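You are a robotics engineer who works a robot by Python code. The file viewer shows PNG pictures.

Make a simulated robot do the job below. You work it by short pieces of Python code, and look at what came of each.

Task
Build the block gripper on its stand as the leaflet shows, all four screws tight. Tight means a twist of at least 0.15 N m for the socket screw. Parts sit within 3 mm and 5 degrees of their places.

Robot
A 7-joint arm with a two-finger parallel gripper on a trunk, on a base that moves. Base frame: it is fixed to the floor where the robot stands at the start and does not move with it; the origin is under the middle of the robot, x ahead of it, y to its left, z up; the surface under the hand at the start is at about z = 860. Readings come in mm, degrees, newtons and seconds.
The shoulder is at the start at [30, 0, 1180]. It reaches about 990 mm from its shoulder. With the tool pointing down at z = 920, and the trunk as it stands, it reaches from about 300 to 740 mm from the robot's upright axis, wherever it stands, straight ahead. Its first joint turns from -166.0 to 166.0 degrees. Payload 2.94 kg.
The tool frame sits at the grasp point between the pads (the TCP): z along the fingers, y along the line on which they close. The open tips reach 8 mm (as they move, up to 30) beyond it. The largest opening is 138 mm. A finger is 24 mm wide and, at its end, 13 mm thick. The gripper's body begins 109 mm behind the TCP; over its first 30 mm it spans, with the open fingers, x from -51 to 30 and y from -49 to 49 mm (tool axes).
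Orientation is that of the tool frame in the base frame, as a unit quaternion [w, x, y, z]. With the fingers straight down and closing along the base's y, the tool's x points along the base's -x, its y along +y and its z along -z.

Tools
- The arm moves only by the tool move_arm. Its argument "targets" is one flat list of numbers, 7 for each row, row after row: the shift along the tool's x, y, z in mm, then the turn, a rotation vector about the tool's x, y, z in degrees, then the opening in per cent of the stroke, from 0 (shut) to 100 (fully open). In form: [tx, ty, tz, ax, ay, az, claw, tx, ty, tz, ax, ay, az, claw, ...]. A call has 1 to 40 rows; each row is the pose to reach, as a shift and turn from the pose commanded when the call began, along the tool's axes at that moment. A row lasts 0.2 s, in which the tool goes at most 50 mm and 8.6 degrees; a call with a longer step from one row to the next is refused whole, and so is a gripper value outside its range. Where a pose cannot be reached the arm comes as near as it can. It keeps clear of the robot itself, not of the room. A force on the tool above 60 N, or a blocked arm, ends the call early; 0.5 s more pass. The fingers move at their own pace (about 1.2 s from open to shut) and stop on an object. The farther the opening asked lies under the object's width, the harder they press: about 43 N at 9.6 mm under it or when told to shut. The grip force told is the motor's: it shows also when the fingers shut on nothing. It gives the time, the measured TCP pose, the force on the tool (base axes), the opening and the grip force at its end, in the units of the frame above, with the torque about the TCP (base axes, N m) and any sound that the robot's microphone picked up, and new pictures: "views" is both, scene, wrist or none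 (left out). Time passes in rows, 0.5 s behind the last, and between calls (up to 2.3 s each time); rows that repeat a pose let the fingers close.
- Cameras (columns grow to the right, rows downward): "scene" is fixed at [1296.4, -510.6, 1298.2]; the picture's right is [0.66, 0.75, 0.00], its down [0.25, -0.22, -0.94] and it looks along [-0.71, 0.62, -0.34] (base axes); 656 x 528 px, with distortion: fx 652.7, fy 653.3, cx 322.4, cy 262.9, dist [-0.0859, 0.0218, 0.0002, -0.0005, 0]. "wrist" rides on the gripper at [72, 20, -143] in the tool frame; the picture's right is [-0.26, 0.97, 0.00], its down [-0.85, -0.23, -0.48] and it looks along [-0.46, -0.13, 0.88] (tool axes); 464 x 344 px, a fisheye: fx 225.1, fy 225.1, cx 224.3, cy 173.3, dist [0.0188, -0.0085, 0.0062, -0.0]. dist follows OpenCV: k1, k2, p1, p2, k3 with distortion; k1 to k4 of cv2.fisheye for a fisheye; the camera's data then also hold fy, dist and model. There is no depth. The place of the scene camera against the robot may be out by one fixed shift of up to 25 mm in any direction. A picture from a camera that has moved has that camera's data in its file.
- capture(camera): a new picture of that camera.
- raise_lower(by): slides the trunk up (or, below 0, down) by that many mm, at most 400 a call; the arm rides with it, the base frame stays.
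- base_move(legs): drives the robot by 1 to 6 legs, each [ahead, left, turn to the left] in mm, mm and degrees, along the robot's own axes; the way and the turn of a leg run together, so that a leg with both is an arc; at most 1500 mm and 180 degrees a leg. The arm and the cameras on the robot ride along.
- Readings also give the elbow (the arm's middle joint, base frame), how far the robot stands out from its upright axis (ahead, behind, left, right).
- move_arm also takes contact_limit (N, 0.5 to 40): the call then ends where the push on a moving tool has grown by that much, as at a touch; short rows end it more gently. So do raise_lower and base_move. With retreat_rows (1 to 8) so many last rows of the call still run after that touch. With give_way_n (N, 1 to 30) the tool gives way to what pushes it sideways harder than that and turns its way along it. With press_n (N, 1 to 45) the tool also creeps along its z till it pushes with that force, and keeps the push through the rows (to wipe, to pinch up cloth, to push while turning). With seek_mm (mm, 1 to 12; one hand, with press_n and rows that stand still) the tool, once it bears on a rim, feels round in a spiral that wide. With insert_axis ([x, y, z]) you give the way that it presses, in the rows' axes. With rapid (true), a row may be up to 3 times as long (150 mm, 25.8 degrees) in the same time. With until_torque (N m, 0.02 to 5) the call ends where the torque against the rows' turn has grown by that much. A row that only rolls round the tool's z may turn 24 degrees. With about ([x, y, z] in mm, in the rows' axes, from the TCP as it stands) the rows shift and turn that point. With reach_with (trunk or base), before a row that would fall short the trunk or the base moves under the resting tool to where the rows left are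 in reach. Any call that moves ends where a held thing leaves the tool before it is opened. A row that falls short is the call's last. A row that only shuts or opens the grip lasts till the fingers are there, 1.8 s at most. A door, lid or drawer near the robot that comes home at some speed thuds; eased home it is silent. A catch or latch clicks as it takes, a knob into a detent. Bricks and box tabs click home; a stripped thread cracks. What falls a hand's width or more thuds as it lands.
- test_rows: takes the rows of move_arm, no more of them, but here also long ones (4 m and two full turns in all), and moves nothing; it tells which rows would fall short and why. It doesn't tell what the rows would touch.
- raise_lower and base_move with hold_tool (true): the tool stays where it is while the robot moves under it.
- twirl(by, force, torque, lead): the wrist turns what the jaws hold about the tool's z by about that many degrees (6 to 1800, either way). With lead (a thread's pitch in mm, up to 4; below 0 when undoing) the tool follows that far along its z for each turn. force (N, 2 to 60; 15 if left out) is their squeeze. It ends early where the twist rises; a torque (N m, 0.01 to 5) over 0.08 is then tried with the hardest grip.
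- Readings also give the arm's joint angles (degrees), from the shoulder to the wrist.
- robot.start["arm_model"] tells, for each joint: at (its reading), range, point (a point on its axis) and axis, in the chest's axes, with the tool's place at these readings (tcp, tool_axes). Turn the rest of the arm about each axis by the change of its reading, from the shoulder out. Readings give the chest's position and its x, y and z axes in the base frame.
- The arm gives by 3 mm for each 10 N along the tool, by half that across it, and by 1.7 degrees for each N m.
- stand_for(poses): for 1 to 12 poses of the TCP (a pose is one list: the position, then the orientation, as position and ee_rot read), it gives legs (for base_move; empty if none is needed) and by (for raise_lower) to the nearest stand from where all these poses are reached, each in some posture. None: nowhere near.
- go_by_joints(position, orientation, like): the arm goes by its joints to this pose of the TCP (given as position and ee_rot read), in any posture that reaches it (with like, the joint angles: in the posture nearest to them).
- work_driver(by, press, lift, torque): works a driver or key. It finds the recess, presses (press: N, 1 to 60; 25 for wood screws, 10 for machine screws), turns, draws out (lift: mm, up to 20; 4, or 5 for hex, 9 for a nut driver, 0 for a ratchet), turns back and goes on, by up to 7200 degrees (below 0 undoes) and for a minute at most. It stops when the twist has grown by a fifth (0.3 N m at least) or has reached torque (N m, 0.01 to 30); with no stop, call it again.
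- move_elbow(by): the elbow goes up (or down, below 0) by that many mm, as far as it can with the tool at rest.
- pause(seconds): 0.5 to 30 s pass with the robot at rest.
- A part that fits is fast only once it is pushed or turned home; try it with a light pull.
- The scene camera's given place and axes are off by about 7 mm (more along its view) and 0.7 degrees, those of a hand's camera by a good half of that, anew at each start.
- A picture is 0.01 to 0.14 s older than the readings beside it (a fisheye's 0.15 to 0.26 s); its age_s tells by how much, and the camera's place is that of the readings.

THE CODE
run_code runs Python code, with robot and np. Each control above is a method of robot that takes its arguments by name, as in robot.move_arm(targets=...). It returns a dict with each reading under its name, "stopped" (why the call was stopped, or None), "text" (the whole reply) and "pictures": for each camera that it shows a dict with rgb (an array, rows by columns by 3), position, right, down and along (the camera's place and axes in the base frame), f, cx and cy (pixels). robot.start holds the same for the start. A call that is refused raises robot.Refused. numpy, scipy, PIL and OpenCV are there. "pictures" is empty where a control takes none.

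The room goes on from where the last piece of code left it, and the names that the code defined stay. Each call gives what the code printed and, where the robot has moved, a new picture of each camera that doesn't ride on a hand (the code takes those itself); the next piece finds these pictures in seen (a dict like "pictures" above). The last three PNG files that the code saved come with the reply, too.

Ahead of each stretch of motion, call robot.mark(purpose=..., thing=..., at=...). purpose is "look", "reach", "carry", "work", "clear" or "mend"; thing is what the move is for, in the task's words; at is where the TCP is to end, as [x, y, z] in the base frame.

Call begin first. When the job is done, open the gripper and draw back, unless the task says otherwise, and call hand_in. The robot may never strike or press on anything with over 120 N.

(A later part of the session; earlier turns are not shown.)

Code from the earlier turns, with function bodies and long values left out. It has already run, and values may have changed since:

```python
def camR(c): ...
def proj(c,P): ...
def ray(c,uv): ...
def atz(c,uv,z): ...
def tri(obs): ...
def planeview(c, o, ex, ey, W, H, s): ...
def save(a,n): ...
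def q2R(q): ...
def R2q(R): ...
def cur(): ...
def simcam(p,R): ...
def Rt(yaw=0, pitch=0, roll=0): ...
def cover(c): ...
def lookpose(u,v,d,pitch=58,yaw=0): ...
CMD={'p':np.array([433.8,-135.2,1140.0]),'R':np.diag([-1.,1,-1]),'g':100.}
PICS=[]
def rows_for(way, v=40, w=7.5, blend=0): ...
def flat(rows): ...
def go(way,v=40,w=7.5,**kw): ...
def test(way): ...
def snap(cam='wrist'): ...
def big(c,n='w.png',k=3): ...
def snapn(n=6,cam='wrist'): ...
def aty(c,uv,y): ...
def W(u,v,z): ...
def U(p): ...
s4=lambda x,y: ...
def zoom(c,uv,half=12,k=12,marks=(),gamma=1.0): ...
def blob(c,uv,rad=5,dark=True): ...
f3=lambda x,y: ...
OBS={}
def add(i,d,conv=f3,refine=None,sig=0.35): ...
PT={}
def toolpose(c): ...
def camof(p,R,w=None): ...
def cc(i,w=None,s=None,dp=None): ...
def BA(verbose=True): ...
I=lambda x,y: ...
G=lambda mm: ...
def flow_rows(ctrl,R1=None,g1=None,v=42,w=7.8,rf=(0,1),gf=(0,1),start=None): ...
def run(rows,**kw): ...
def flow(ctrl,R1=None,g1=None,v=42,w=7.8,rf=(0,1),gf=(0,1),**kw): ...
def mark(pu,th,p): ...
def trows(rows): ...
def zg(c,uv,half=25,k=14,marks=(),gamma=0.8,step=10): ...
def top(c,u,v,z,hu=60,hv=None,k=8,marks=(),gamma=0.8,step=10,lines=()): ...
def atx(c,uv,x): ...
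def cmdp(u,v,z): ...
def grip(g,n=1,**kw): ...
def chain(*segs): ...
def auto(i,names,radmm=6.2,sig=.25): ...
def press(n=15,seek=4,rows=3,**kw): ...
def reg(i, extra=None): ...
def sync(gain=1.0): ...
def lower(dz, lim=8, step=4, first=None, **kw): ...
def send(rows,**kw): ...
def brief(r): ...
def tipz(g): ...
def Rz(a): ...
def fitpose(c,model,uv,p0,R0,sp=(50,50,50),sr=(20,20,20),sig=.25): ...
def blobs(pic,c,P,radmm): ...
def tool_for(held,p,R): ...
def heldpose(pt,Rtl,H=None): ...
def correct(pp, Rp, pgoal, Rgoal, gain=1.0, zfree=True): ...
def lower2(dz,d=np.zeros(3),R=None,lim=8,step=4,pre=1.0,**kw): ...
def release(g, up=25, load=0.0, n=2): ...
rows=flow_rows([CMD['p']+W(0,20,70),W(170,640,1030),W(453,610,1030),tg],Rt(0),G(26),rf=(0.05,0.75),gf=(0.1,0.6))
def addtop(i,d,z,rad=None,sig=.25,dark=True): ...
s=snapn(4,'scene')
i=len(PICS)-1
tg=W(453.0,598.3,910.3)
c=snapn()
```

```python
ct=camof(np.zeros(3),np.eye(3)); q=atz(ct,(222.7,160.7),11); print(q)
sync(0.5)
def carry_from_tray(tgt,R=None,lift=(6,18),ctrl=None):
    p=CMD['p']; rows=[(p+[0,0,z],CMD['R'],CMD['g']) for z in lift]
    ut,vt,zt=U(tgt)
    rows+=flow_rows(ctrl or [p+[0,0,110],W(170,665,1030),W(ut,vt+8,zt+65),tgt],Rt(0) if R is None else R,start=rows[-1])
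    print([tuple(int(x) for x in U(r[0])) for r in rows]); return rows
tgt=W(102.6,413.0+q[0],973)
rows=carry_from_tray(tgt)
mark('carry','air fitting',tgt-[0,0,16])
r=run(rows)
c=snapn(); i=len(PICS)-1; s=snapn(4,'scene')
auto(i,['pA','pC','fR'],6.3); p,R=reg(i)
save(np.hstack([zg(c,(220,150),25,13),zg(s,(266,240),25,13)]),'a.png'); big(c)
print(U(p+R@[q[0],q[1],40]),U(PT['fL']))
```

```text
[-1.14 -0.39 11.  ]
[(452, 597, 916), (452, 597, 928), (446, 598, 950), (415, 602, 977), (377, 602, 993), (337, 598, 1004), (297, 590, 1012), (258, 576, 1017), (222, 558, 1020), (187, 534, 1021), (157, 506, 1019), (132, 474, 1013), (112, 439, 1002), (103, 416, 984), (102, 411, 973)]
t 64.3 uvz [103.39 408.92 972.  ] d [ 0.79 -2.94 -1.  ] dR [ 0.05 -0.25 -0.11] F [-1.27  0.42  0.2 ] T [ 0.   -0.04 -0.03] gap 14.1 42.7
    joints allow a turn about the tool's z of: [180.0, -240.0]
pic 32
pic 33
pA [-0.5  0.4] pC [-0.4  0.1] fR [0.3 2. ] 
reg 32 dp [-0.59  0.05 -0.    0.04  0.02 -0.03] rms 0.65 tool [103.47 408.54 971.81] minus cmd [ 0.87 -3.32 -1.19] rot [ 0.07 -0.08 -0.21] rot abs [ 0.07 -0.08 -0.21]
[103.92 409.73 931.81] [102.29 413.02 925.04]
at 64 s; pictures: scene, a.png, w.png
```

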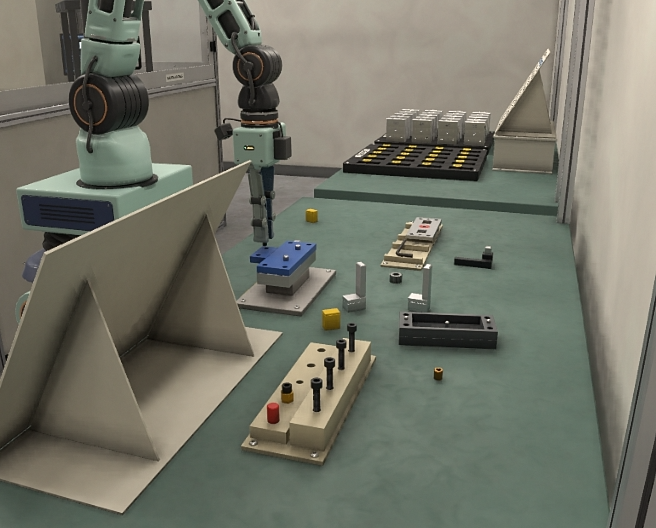

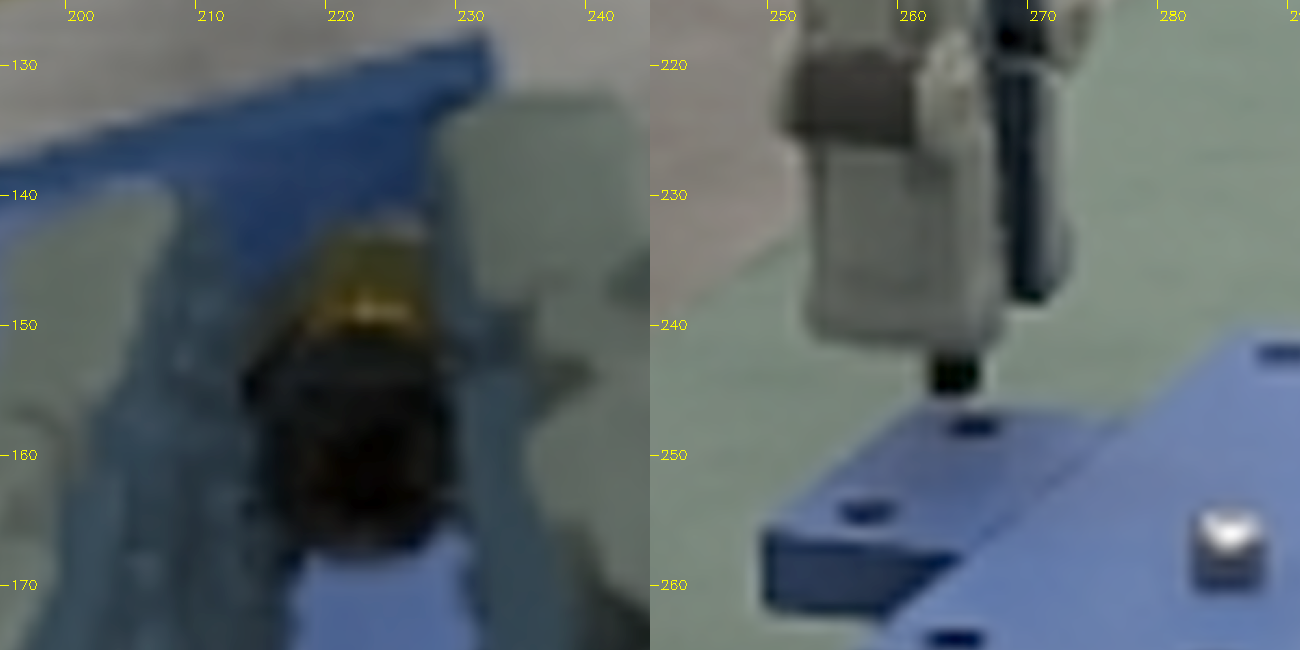

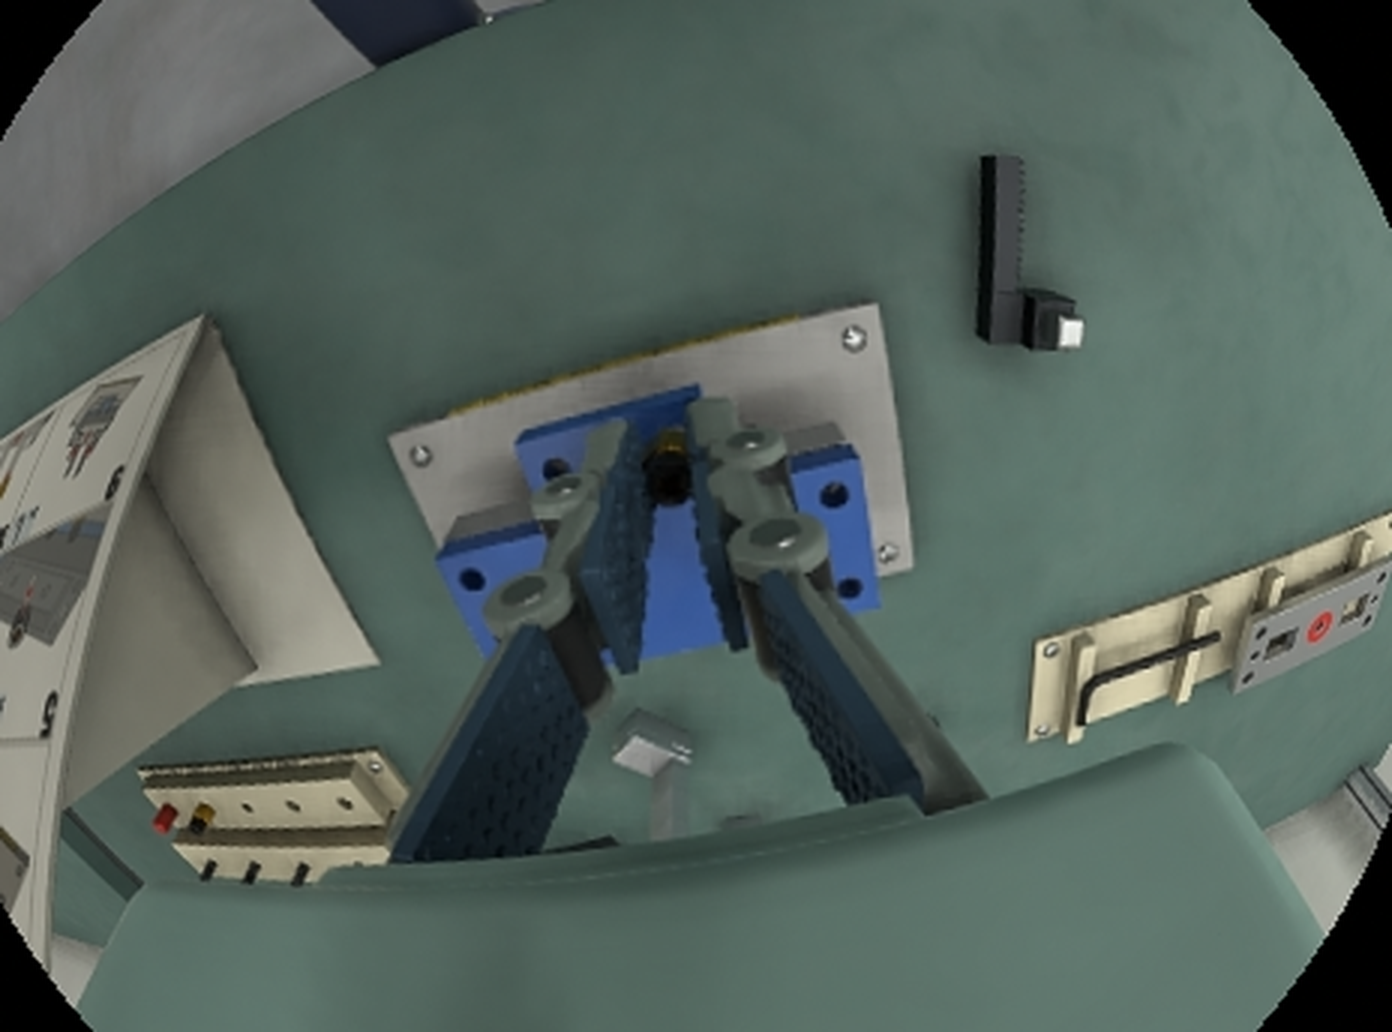

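```python
del OBS[(32,'fR')]; auto(32,['pD'],6.3) if 'pD' in PT else None
add(32,dict(FL=(854,338),FR=(421,455),BL=(888,552)),sig=.45)
p,R=reg(32); e=PT['fL']-(p+R@[q[0],q[1],40]); e[2]=0; print(U(e))
d=e*0.9
r=send([(CMD['p']+d-[0,0,1],CMD['R'],0),(CMD['p']+d-[0,0,3],CMD['R'],0)])
mark('work','air fitting',CMD['p']-[0,0,13])
r=press(14,0,rows=8)
```

```text
reg 32 dp [-0.12  0.38 -0.36  0.02  0.   -0.06] rms 0.2 tool [103.43 409.11 971.45] minus cmd [ 0.83 -2.75 -1.55] rot [ 0.07 -0.12 -0.24] rot abs [ 0.07 -0.12 -0.24]
[-1.62  2.72  0.  ]
t 64.9 uvz [101.62 411.98 970.6 ] d [ 0.48 -2.33  0.6 ] dR [ 0.19 -0.17 -0.11] F [-0.19 -0.12 -0.1 ] T [ 0.02 -0.03 -0.05] gap 14.1 43.0
    joints allow a turn about the tool's z of: [240.0, -240.0]
t 66.7 uvz [101.76 412.01 955.6 ] d [ 0.62 -2.3   0.  ] dR [ 0.41 -0.23 -0.25] F [ 0.9  -2.77 11.7 ] T [ 0.03  0.03 -0.04] gap 14.1 42.6
    mean force: [-1.09, -1.62, 6.26] / joints allow a turn about the tool's z of: [240.0, -240.0] / heard: snap
at 67 s; pictures: scene
```

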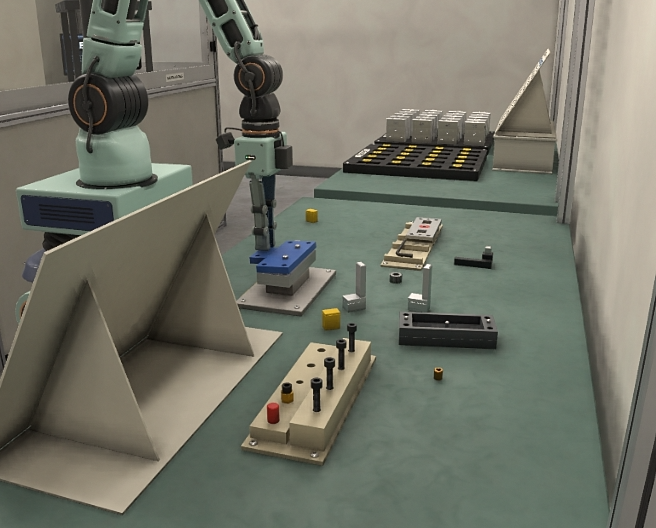

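```python
s=snapn(4,'scene'); a=zg(s,(285,252),38,9)
mark('clear','air fitting',CMD['p']+[0,0,28])
rows=release(G(24),28,11.7); rows=[(p+[0,0,1.2],R,g) for p,R,g in rows]
r=run(rows); 
c=snapn(); i=len(PICS)-1; s=snapn(4,'scene'); save(np.hstack([a,zg(s,(285,252),38,9)]),'a.png')
auto(i,['pA','pC'],6.3); reg(i); sync(0.7); big(c)
```

```text
pic 34
t 68.2 uvz [ 99.27 411.18 984.8 ] d [-1.87 -3.13 -0.  ] dR [ 0.41 -0.23 -0.25] F [-0.27 -0.07 -0.3 ] T [-0.04 -0.05 -0.04] gap 23.6 0.1
    joints allow a turn about the tool's z of: [180.0, -180.0]
pic 35
pic 36
pA [-0.2  0.4] pC [-3.   0.1] 
reg 35 dp [-1.13  0.96  1.13  0.04  0.02 -0.06] rms 0.76 tool [ 98.7  410.83 986.14] minus cmd [-2.44 -3.48  1.34] rot [ 0.36 -0.16 -0.34] rot abs [ 0.36 -0.16 -0.34]
at 68 s; pictures: scene, a.png, w.png
```

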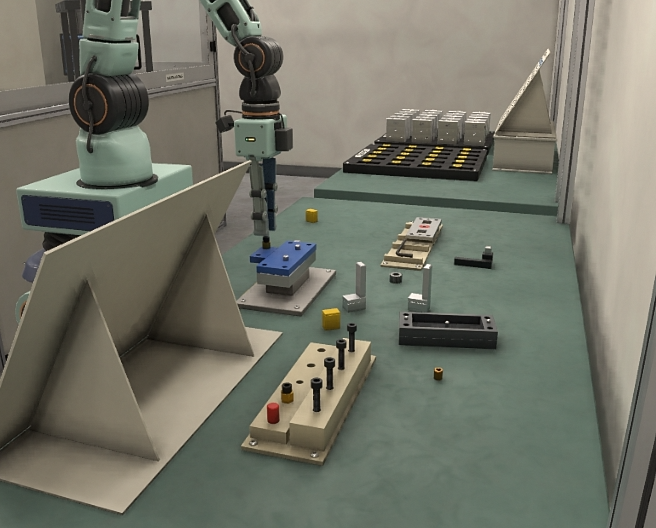

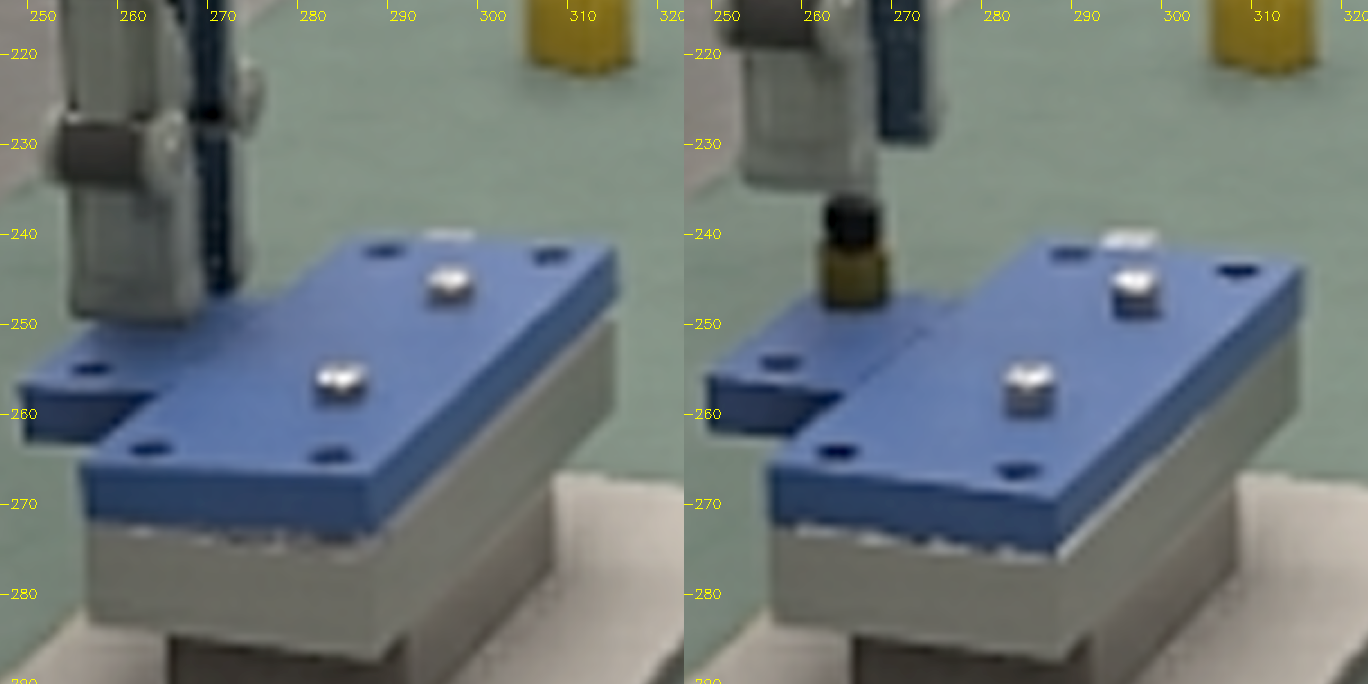

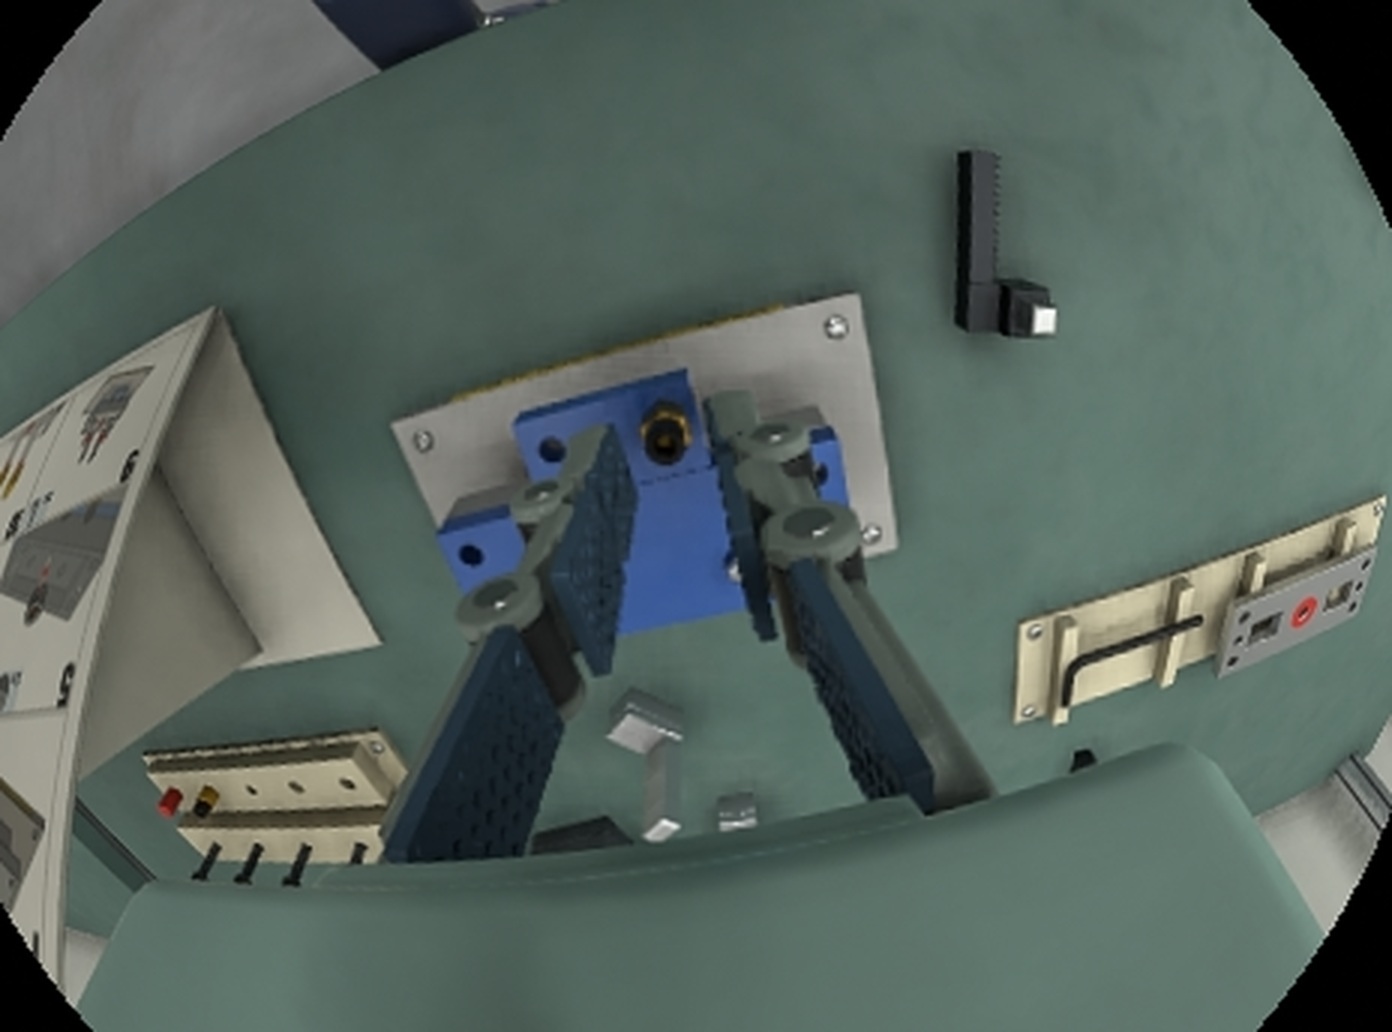

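```python
del OBS[(35,'pC')]; auto(35,['fR'],6.3); add(35,dict(FL=(836,327),FR=(423,440),BL=(871,533),kFR=(1035,632),kBR=(1028,710),e2=(382,643)),sig=.45); p,R=reg(35); sync(0.6)
print(U(atz(cc(35),OBS[(35,'fR')][0],925.1)))
def to_tray(u,v,z,g,R=None,rf=(0.05,0.75)):
    tg=W(u,v,z)
    rows=flow_rows([CMD['p']+W(0,20,50),W(170,660,1030),W(u,v+10,z+75),tg],Rt(0) if R is None else R,G(g),rf=rf,gf=(0.1,0.6))
    print([tuple(int(x) for x in U(r[0])) for r in rows]); return run(rows)
mark('reach','air fitting',W(498.4,598.8,911))
to_tray(498.4,598.8,943,24)
c=snapn(); i=len(PICS)-1
auto(i,['d1b','d2b'],6.5); reg(i)
save(top(i,490,615,900.0,85,55,8,marks=[U(PT[n]) for n in ('f1t','f2t','capt')]),'a.png')
```

```text
fR [1.7 0.3] 
reg 35 dp [-0.43 -0.3  -0.1   0.02  0.01  0.01] rms 0.26 tool [100.15 410.77 984.92] minus cmd [-0.99 -3.54  0.12] rot [ 0.35 -0.18 -0.26] rot abs [ 0.35 -0.18 -0.26]
[139.99 413.3  925.1 ]
[(103, 426, 999), (120, 461, 1012), (144, 493, 1018), (173, 522, 1021), (205, 546, 1021), (241, 566, 1020), (278, 582, 1017), (317, 593, 1013), (356, 602, 1008), (396, 606, 1000), (435, 607, 989), (473, 605, 974), (495, 600, 954), (498, 598, 943)]
t 71.4 uvz [497.91 600.72 939.7 ] d [-0.49  1.92 -3.3 ] dR [-0.33  0.09  0.36] F [0.95 0.6  1.3 ] T [ 0.02 -0.01 -0.04] gap 23.6 0.1
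    joints allow a turn about the tool's z of: [240.0, -150.0]
pic 37
d1b [0.2 0. ] d2b [-0.2 -0. ] 
reg 37 dp [ 0.02  0.08 -0.14 -0.01 -0.01  0.  ] rms 0.13 tool [498.54 600.33 939.35] minus cmd [ 0.14  1.53 -3.65] rot [-0.32  0.06  0.32] rot abs [-0.32  0.06  0.32]
at 71 s; pictures: scene, a.png
```

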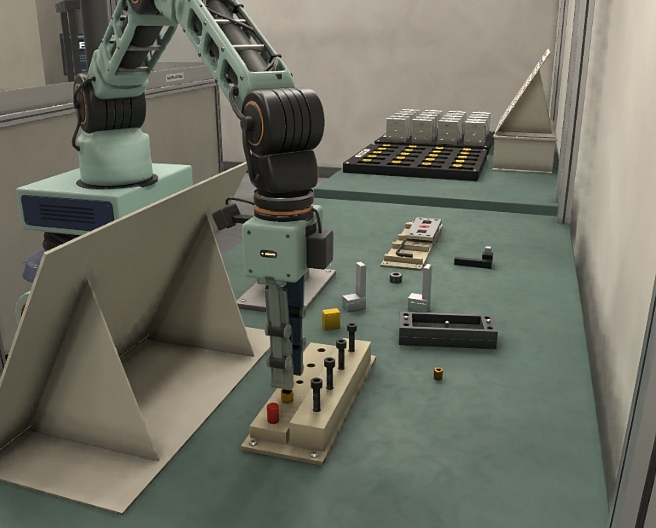

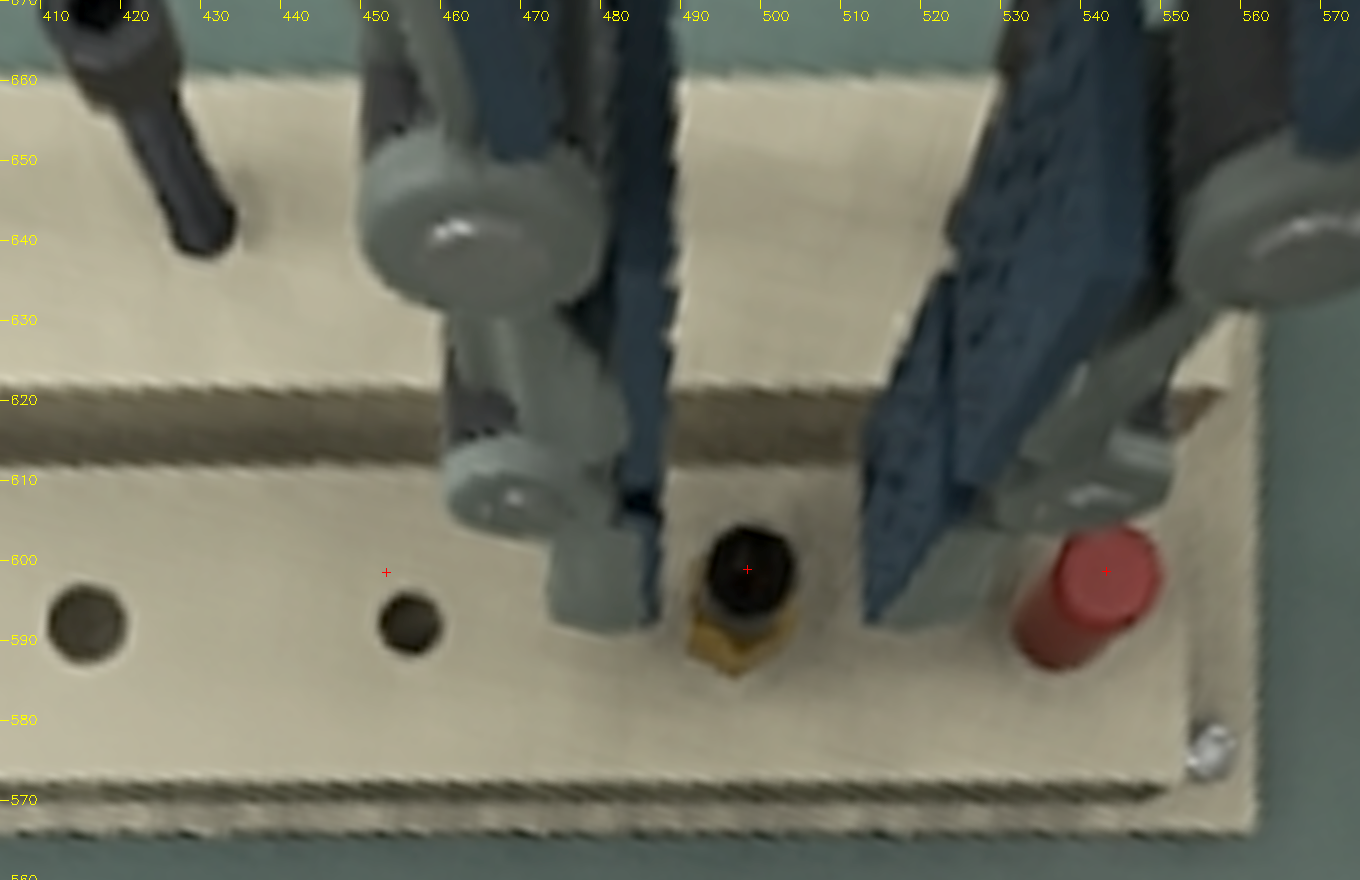

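```python
addtop(37,dict(f2t=(498.8,598.8),capt=(543.7,598.5)),900.0,sig=.3); reg(37); sync(0.7)
tg=W(498.5,598.8,910.5)
r=run(flow_rows([tg],Rt(0),G(24),v=16)+[(tg,Rt(0),0)])
c=snapn(); i=len(PICS)-1; save(zg(c,(220,150),35,14),'b.png')
auto(i,['d1b','d2b'],6.5); pg,Rg=reg(i); print(Rg.T@(PT['f2t']-pg))
```

```text
reg 37 dp [-0.01  0.48 -0.79 -0.01 -0.01 -0.01] rms 0.14 tool [498.18 600.51 938.7 ] minus cmd [-0.22  1.71 -4.3 ] rot [-0.32  0.07  0.31] rot abs [-0.32  0.07  0.31]
t 73.1 uvz [498.56 599.86 911.1 ] d [0.06 1.06 0.6 ] dR [-0.16  0.28  0.11] F [-1.84 -0.52  0.2 ] T [-0.    0.13 -0.01] gap 14.1 42.6
    joints allow a turn about the tool's z of: [240.0, -160.0]
pic 38
d1b [ 1.  -0.4] d2b [ 0.7 -0.5] 
reg 38 dp [ 0.62 -0.26 -0.37 -0.03 -0.03 -0.01] rms 0.14 tool [499.41 599.72 910.88] minus cmd [0.91 0.92 0.38] rot [-0.15  0.25  0.06] rot abs [-0.15  0.25  0.06]
[ 0.81  0.97 10.86]
at 73 s; pictures: scene, b.png
```

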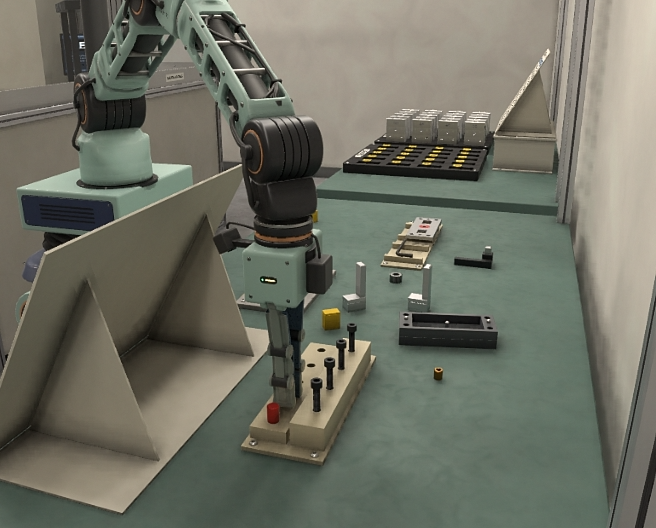

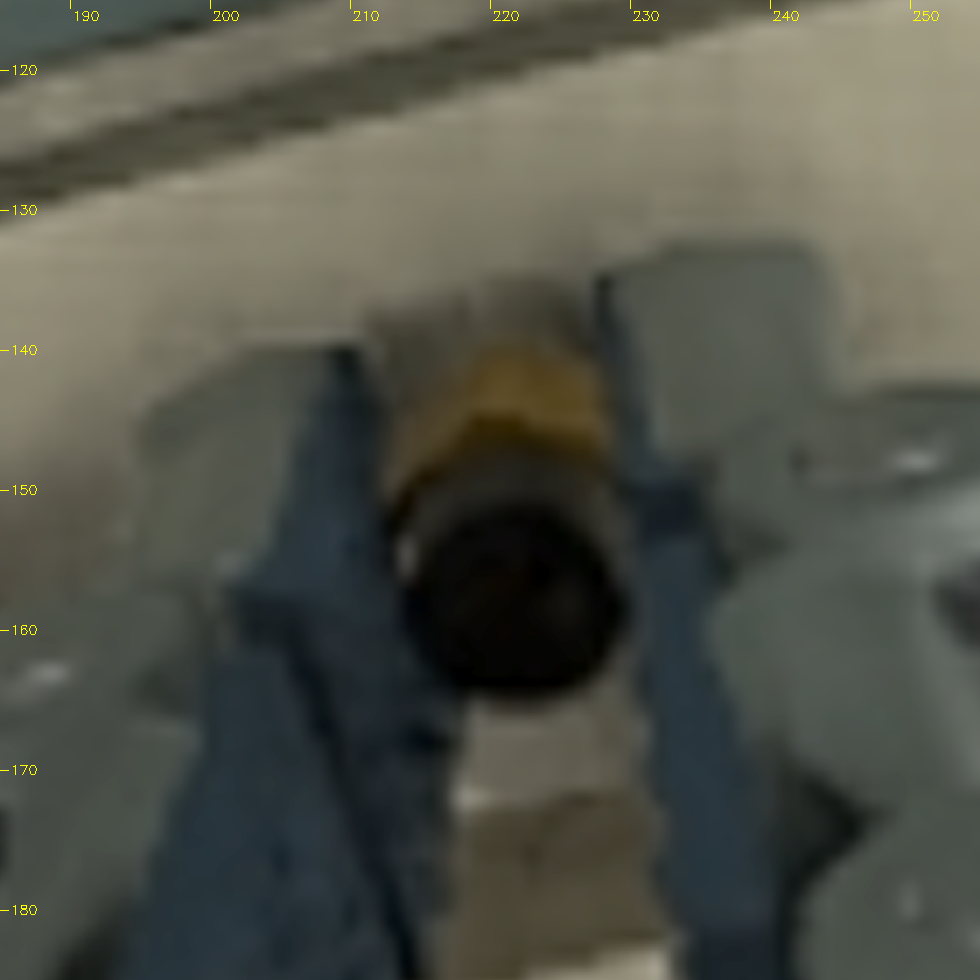

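```python
q=atz(ct,(221.9,158.1),11); print(q)
sync(0.5)
tgt=W(140.2,413.2+q[0],973)
rows=carry_from_tray(tgt,ctrl=[CMD['p']+[0,0,110],W(170,675,1030),W(140,421,1038),tgt])
mark('carry','air fitting',tgt-[0,0,16])
r=run(rows)
c=snapn(); i=len(PICS)-1; s=snapn(4,'scene')
save(np.hstack([zg(c,(220,150),25,13),zg(s,(262,244),25,13)]),'a.png'); big(c)
```

```text
[ 1.04 -0.4  11.  ]
[(498, 599, 916), (498, 599, 928), (492, 600, 948), (462, 604, 973), (426, 606, 989), (388, 604, 1000), (350, 600, 1008), (312, 591, 1014), (276, 577, 1018), (241, 559, 1021), (209, 535, 1021), (182, 507, 1018), (161, 475, 1013), (146, 440, 1001), (140, 418, 983), (140, 414, 973)]
t 76.7 uvz [144.26 415.96 973.  ] d [4.06 1.72 0.  ] dR [-0.11  0.03  0.11] F [ 0.82 -0.38 -0.7 ] T [-0.05  0.02  0.01] gap 14.1 43.1
    joints allow a turn about the tool's z of: [240.0, -230.0]
pic 39
pic 40
at 77 s; pictures: scene, a.png, w.png
```

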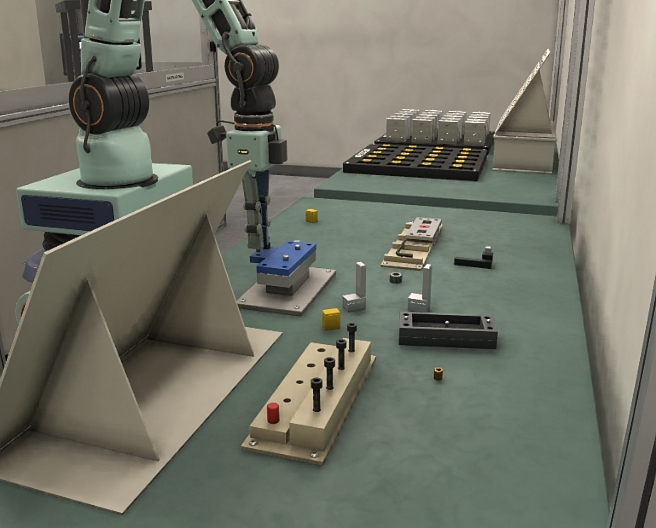

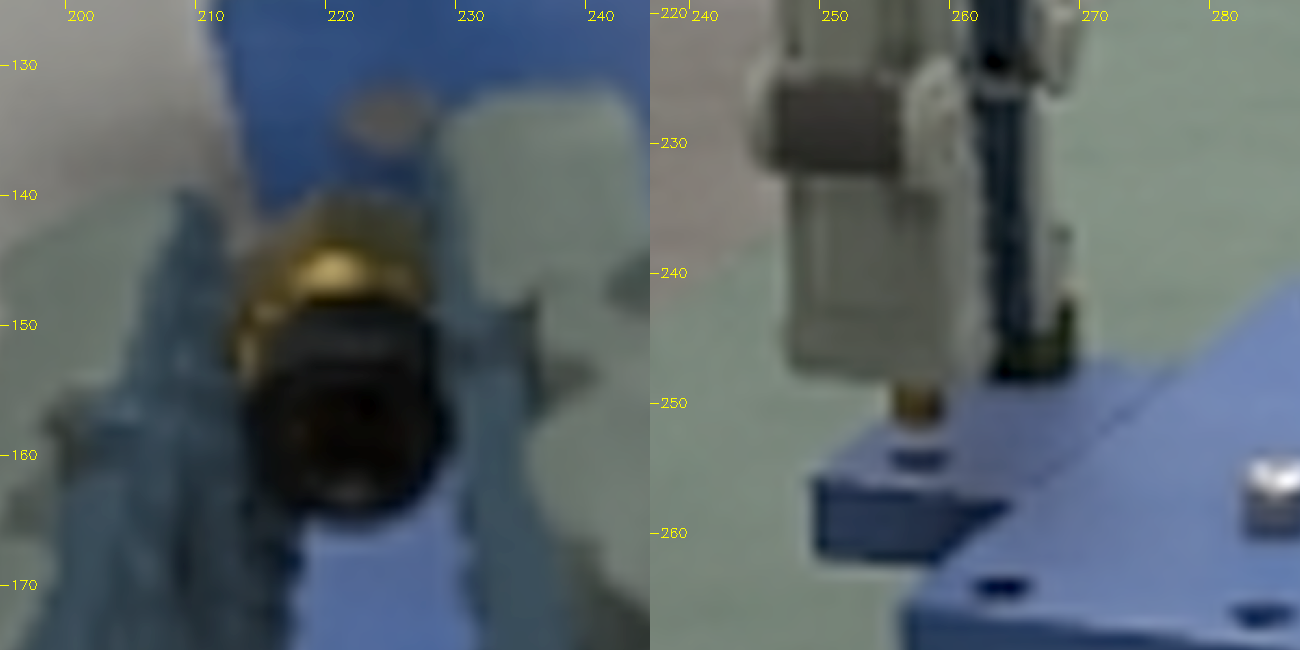

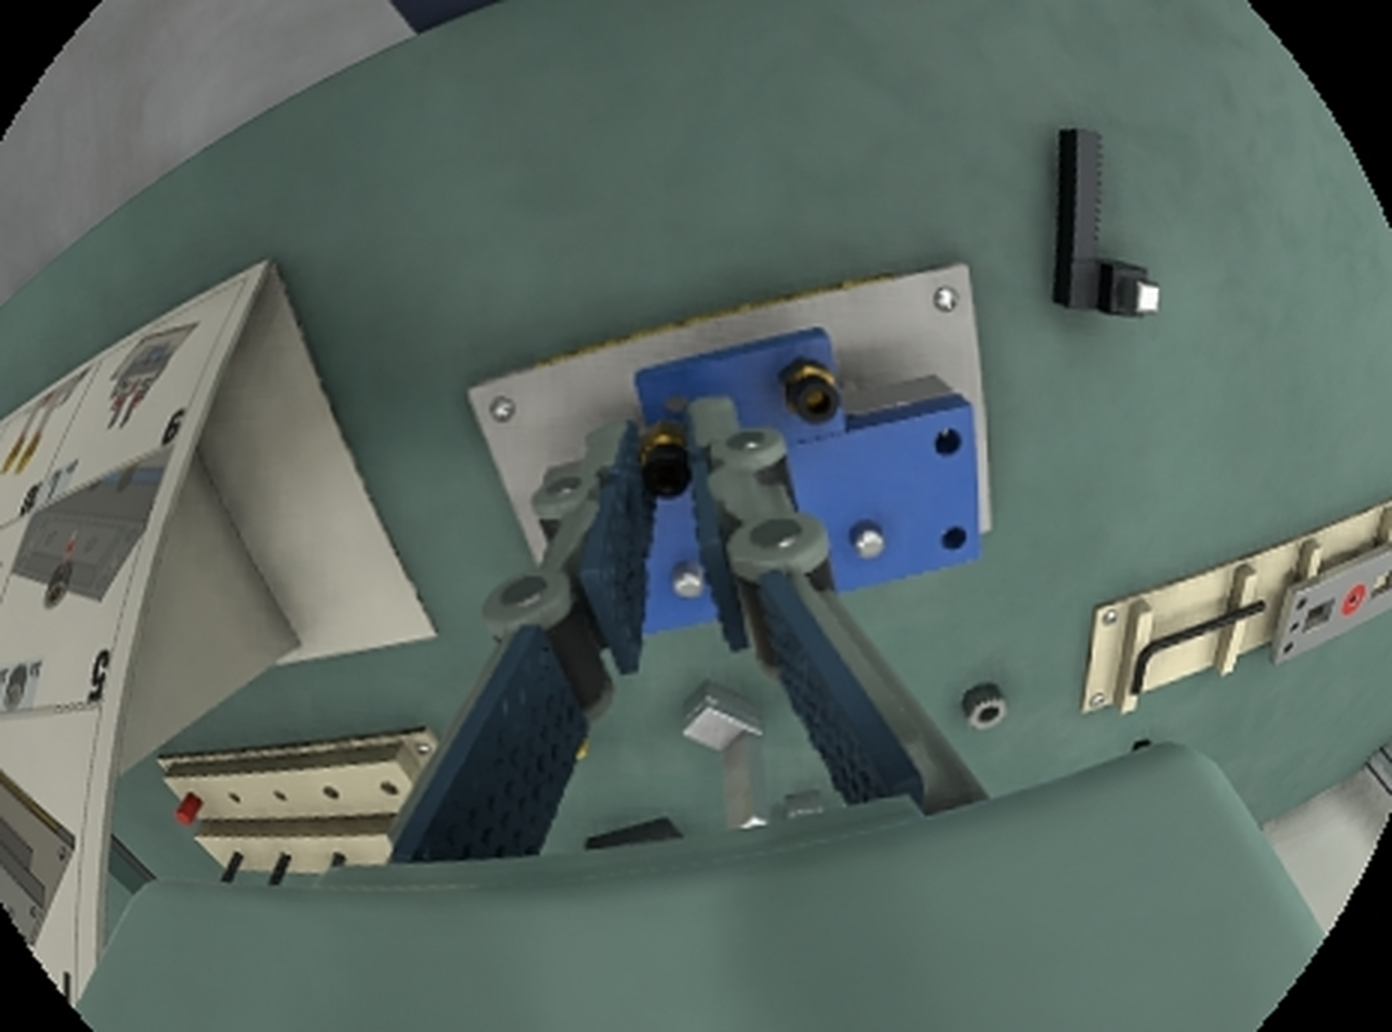

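```python
c2=snapn(); print(c2['position'],PICS[39]['position'],np.abs(c2['rgb'].astype(float)-PICS[39]['rgb']).mean())
for i in (39,41):
    print([blob(PICS[i],f3(*x),7.5).round(2) for x in [(947,441),(954,538)]])
i=41
add(i,dict(pC=(947,441),pD=(954,538)),refine=7.5,sig=.25)
add(i,dict(FL=(945,298),FR=(502,408),pin=(985,711),kFR=(1109,616),kBR=(1098,699),e1=(271,260),e2=(437,636),d1b=(389,789),d2b=(331,793)),sig=.45)
if 'pD' not in PT: PT['pD']=PT['pC']+PT['pB']-PT['pA']
p,R=reg(i); print(U(p+R@[q[0],q[1],41]),U(PT['fR']),U(atz(cc(i),(225,135.6),925.1)))
```

```text
pic 41
[ 359.    72.9 1115.7] [ 359.    72.9 1115.7] 3.6798378608660784
[array([315.52, 147.15]), array([317.54, 178.99])]
[array([315.52, 147.14]), array([317.55, 178.98])]
reg 41 dp [ 0.08  0.74  1.48  0.07  0.02 -0.1 ] rms 0.23 tool [143.26 416.72 974.26] minus cmd [3.06 2.48 1.26] rot [-0.08  0.13 -0.03] rot abs [-0.08  0.13 -0.03]
[143.57 415.62 933.26] [140.43 412.93 925.12] [140.18 412.05 925.1 ]
at 77 s; pictures: none, as the robot has not moved
```

```python
sc=cc(40)
print(proj(sc,p+R@[q[0],q[1],41]),proj(sc,PT['fR']))
def prof(pic,y,x0,x1): 
    print(y,np.arange(x0,x1)); print(pic['rgb'][y,x0:x1].mean(1).round(0))
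for y in (249,250,251,254): prof(PICS[40],y,252,264)
print(R.T@(p-p)); ct=camof(np.zeros(3),np.eye(3))
hexb=np.array([[q[0]+8.08*np.cos(a),q[1]+8.08*np.sin(a),z] for z in (21,32) for a in np.radians(np.arange(0,360,60))])
circ=np.array([[q[0]+5.6*np.cos(a),q[1]+5.6*np.sin(a),11] for a in np.radians(np.arange(0,360,30))])
save(zg(PICS[41],(222,150),22,22,list(proj(ct,hexb))+list(proj(ct,circ)),0.55),'a.png')
```

```text
[258.19 250.68] [257.63 254.41]
249 [252 253 254 255 256 257 258 259 260 261 262 263]
[104. 101. 102. 102.  45.  46.  50.  44.  71.  76.  77.  63.]
250 [252 253 254 255 256 257 258 259 260 261 262 263]
[106. 107. 112. 113.  40.  33.  29.  24.  64.  81.  79.  80.]
251 [252 253 254 255 256 257 258 259 260 261 262 263]
[107. 109. 111. 101.  46.  34.  28.  27.  67.  81.  81.  81.]
254 [252 253 254 255 256 257 258 259 260 261 262 263]
[93. 90. 91. 81. 45. 39. 38. 37. 59. 79. 77. 77.]
[0. 0. 0.]
at 77 s; pictures: a.png
```

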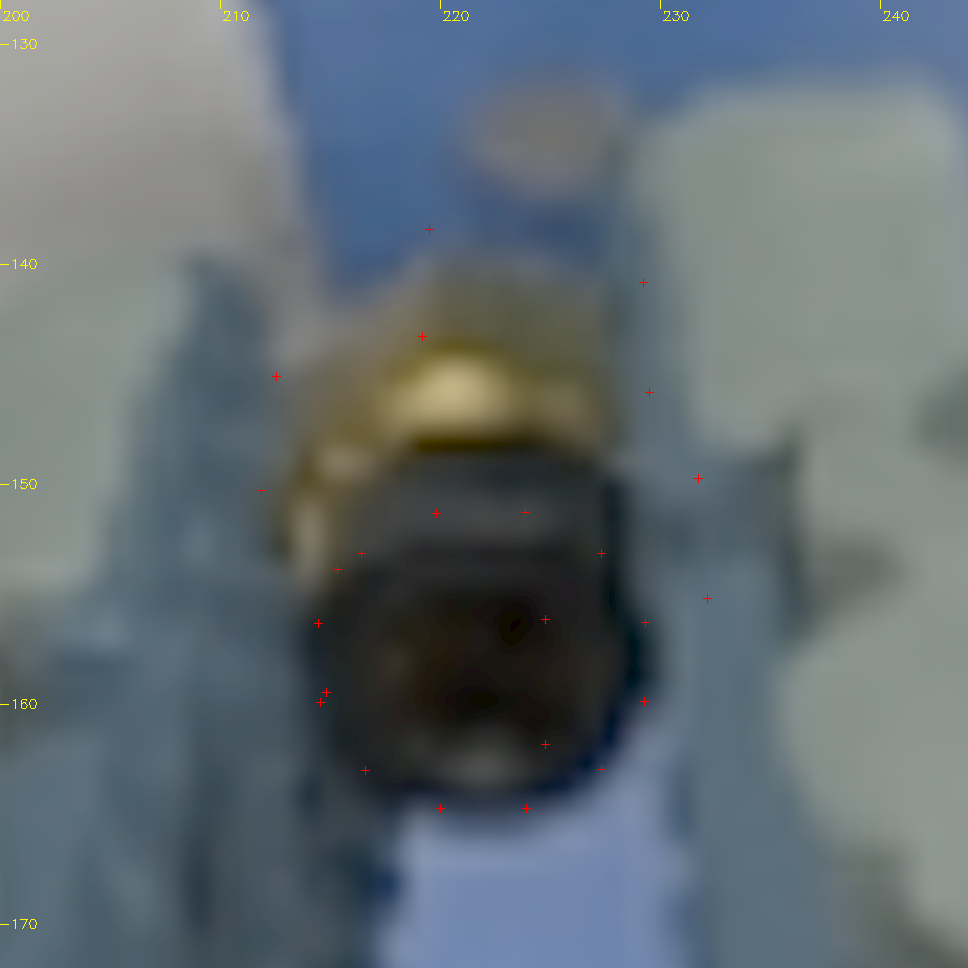

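```python
d=W(-3.0,-2.2,0)
r=send([(CMD['p']+d-[0,0,1],CMD['R'],0),(CMD['p']+d-[0,0,3],CMD['R'],0)])
mark('work','air fitting',CMD['p']-[0,0,13])
r=press(10,0,rows=8)
```

```text
t 77.4 uvz [138.79 413.31 969.4 ] d [ 1.59  1.27 -0.6 ] dR [-0.03 -0.11  0.11] F [ 0.38 -0.34  0.2 ] T [ 0.01 -0.01  0.02] gap 14.1 42.0
    joints allow a turn about the tool's z of: [240.0, -230.0]
t 79.2 uvz [139.74 413.9  956.9 ] d [2.54 1.86 0.  ] dR [ 0.11 -0.03  0.11] F [-0.48 -0.99  9.5 ] T [ 0.04 -0.06  0.  ] gap 14.1 42.7
    mean force: [0.18, -0.59, 2.83] / joints allow a turn about the tool's z of: [240.0, -230.0] / heard: snap
at 79 s; pictures: scene
```

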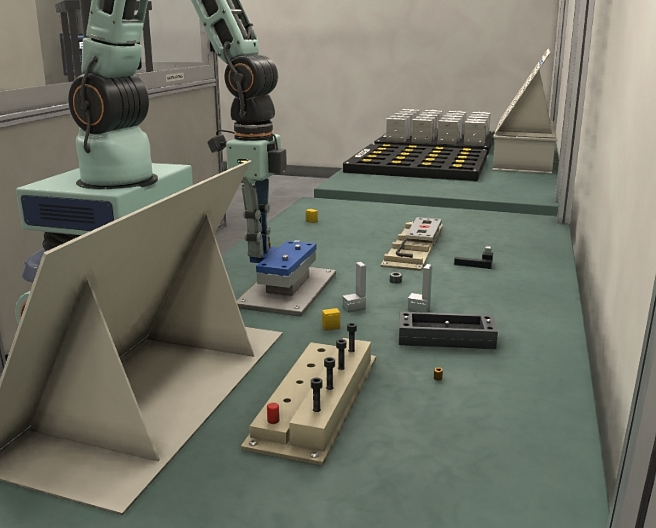

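```python
mark('clear','air fitting',CMD['p']+[0,0,28])
rows=release(G(22),30,9.5); rows=[(p+[0,0,0.8],R,g) for p,R,g in rows]
r=run(rows)
c=snapn(); i=len(PICS)-1; s=snapn(4,'scene'); save(zg(s,(285,252),38,12),'a.png')
auto(i,['pC','pD'],6.3); reg(i); sync(0.6)
hc=np.mean([PT['h%d'%k] for k in (1,2,3,4)],0); d=U(PT['h3']+PT['h4']-PT['h1']-PT['h2']); ha=np.degrees(np.arctan2(d[1],d[0]))-90; print(U(hc),ha)
tg=hc+[0,0,55]
mark('reach','housing',hc+[0,0,20])
rows=flow_rows([CMD['p']+W(0,30,50),tg+W(0,-30,100),tg],Rt(ha),G(76),gf=(0.2,0.8))
print([tuple(int(x) for x in U(r[0])) for r in rows])
r=run(rows)
c=snapn(); i=len(PICS)-1; big(c)
save(top(i,233,753,886.6,60,85,7,marks=[U(PT['h%d'%k]) for k in range(1,5)],gamma=.6),'b.png')
```

```text
t 80.7 uvz [138.57 413.32 989.3 ] d [1.37 1.28 1.6 ] dR [ 0.11 -0.03  0.11] F [-0.09  0.05 -0.3 ] T [-0.01 -0.01 -0.01] gap 21.8 0.1
    joints allow a turn about the tool's z of: [180.0, -170.0]
pic 42
pic 43
pC [0.8 1.7] pD [0.2 1.7] 
reg 42 dp [-1.11 -0.8  -0.78 -0.05  0.02  0.06] rms 0.22 tool [138.44 411.16 988.08] minus cmd [ 1.24 -0.88  0.38] rot [0.06 0.01 0.1 ] rot abs [0.06 0.01 0.1 ]
[233.51 754.45 886.25] 11.044062900933554
[(140, 429, 1002), (150, 466, 1014), (162, 505, 1020), (173, 544, 1022), (185, 583, 1021), (197, 621, 1016), (208, 659, 1008), (219, 696, 996), (228, 730, 975), (233, 749, 952), (233, 754, 941)]
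t 83.3 uvz [235.7  754.59 941.9 ] d [2.19 0.15 0.65] dR [-0.27 -0.19 -0.06] F [ 0.48 -0.17  0.5 ] T [ 0.   -0.01  0.  ] gap 76.5 0.0
    joints allow a turn about the tool's z of: [210.0, -170.0]
pic 44
at 83 s; pictures: scene, a.png, w.png, b.png
```

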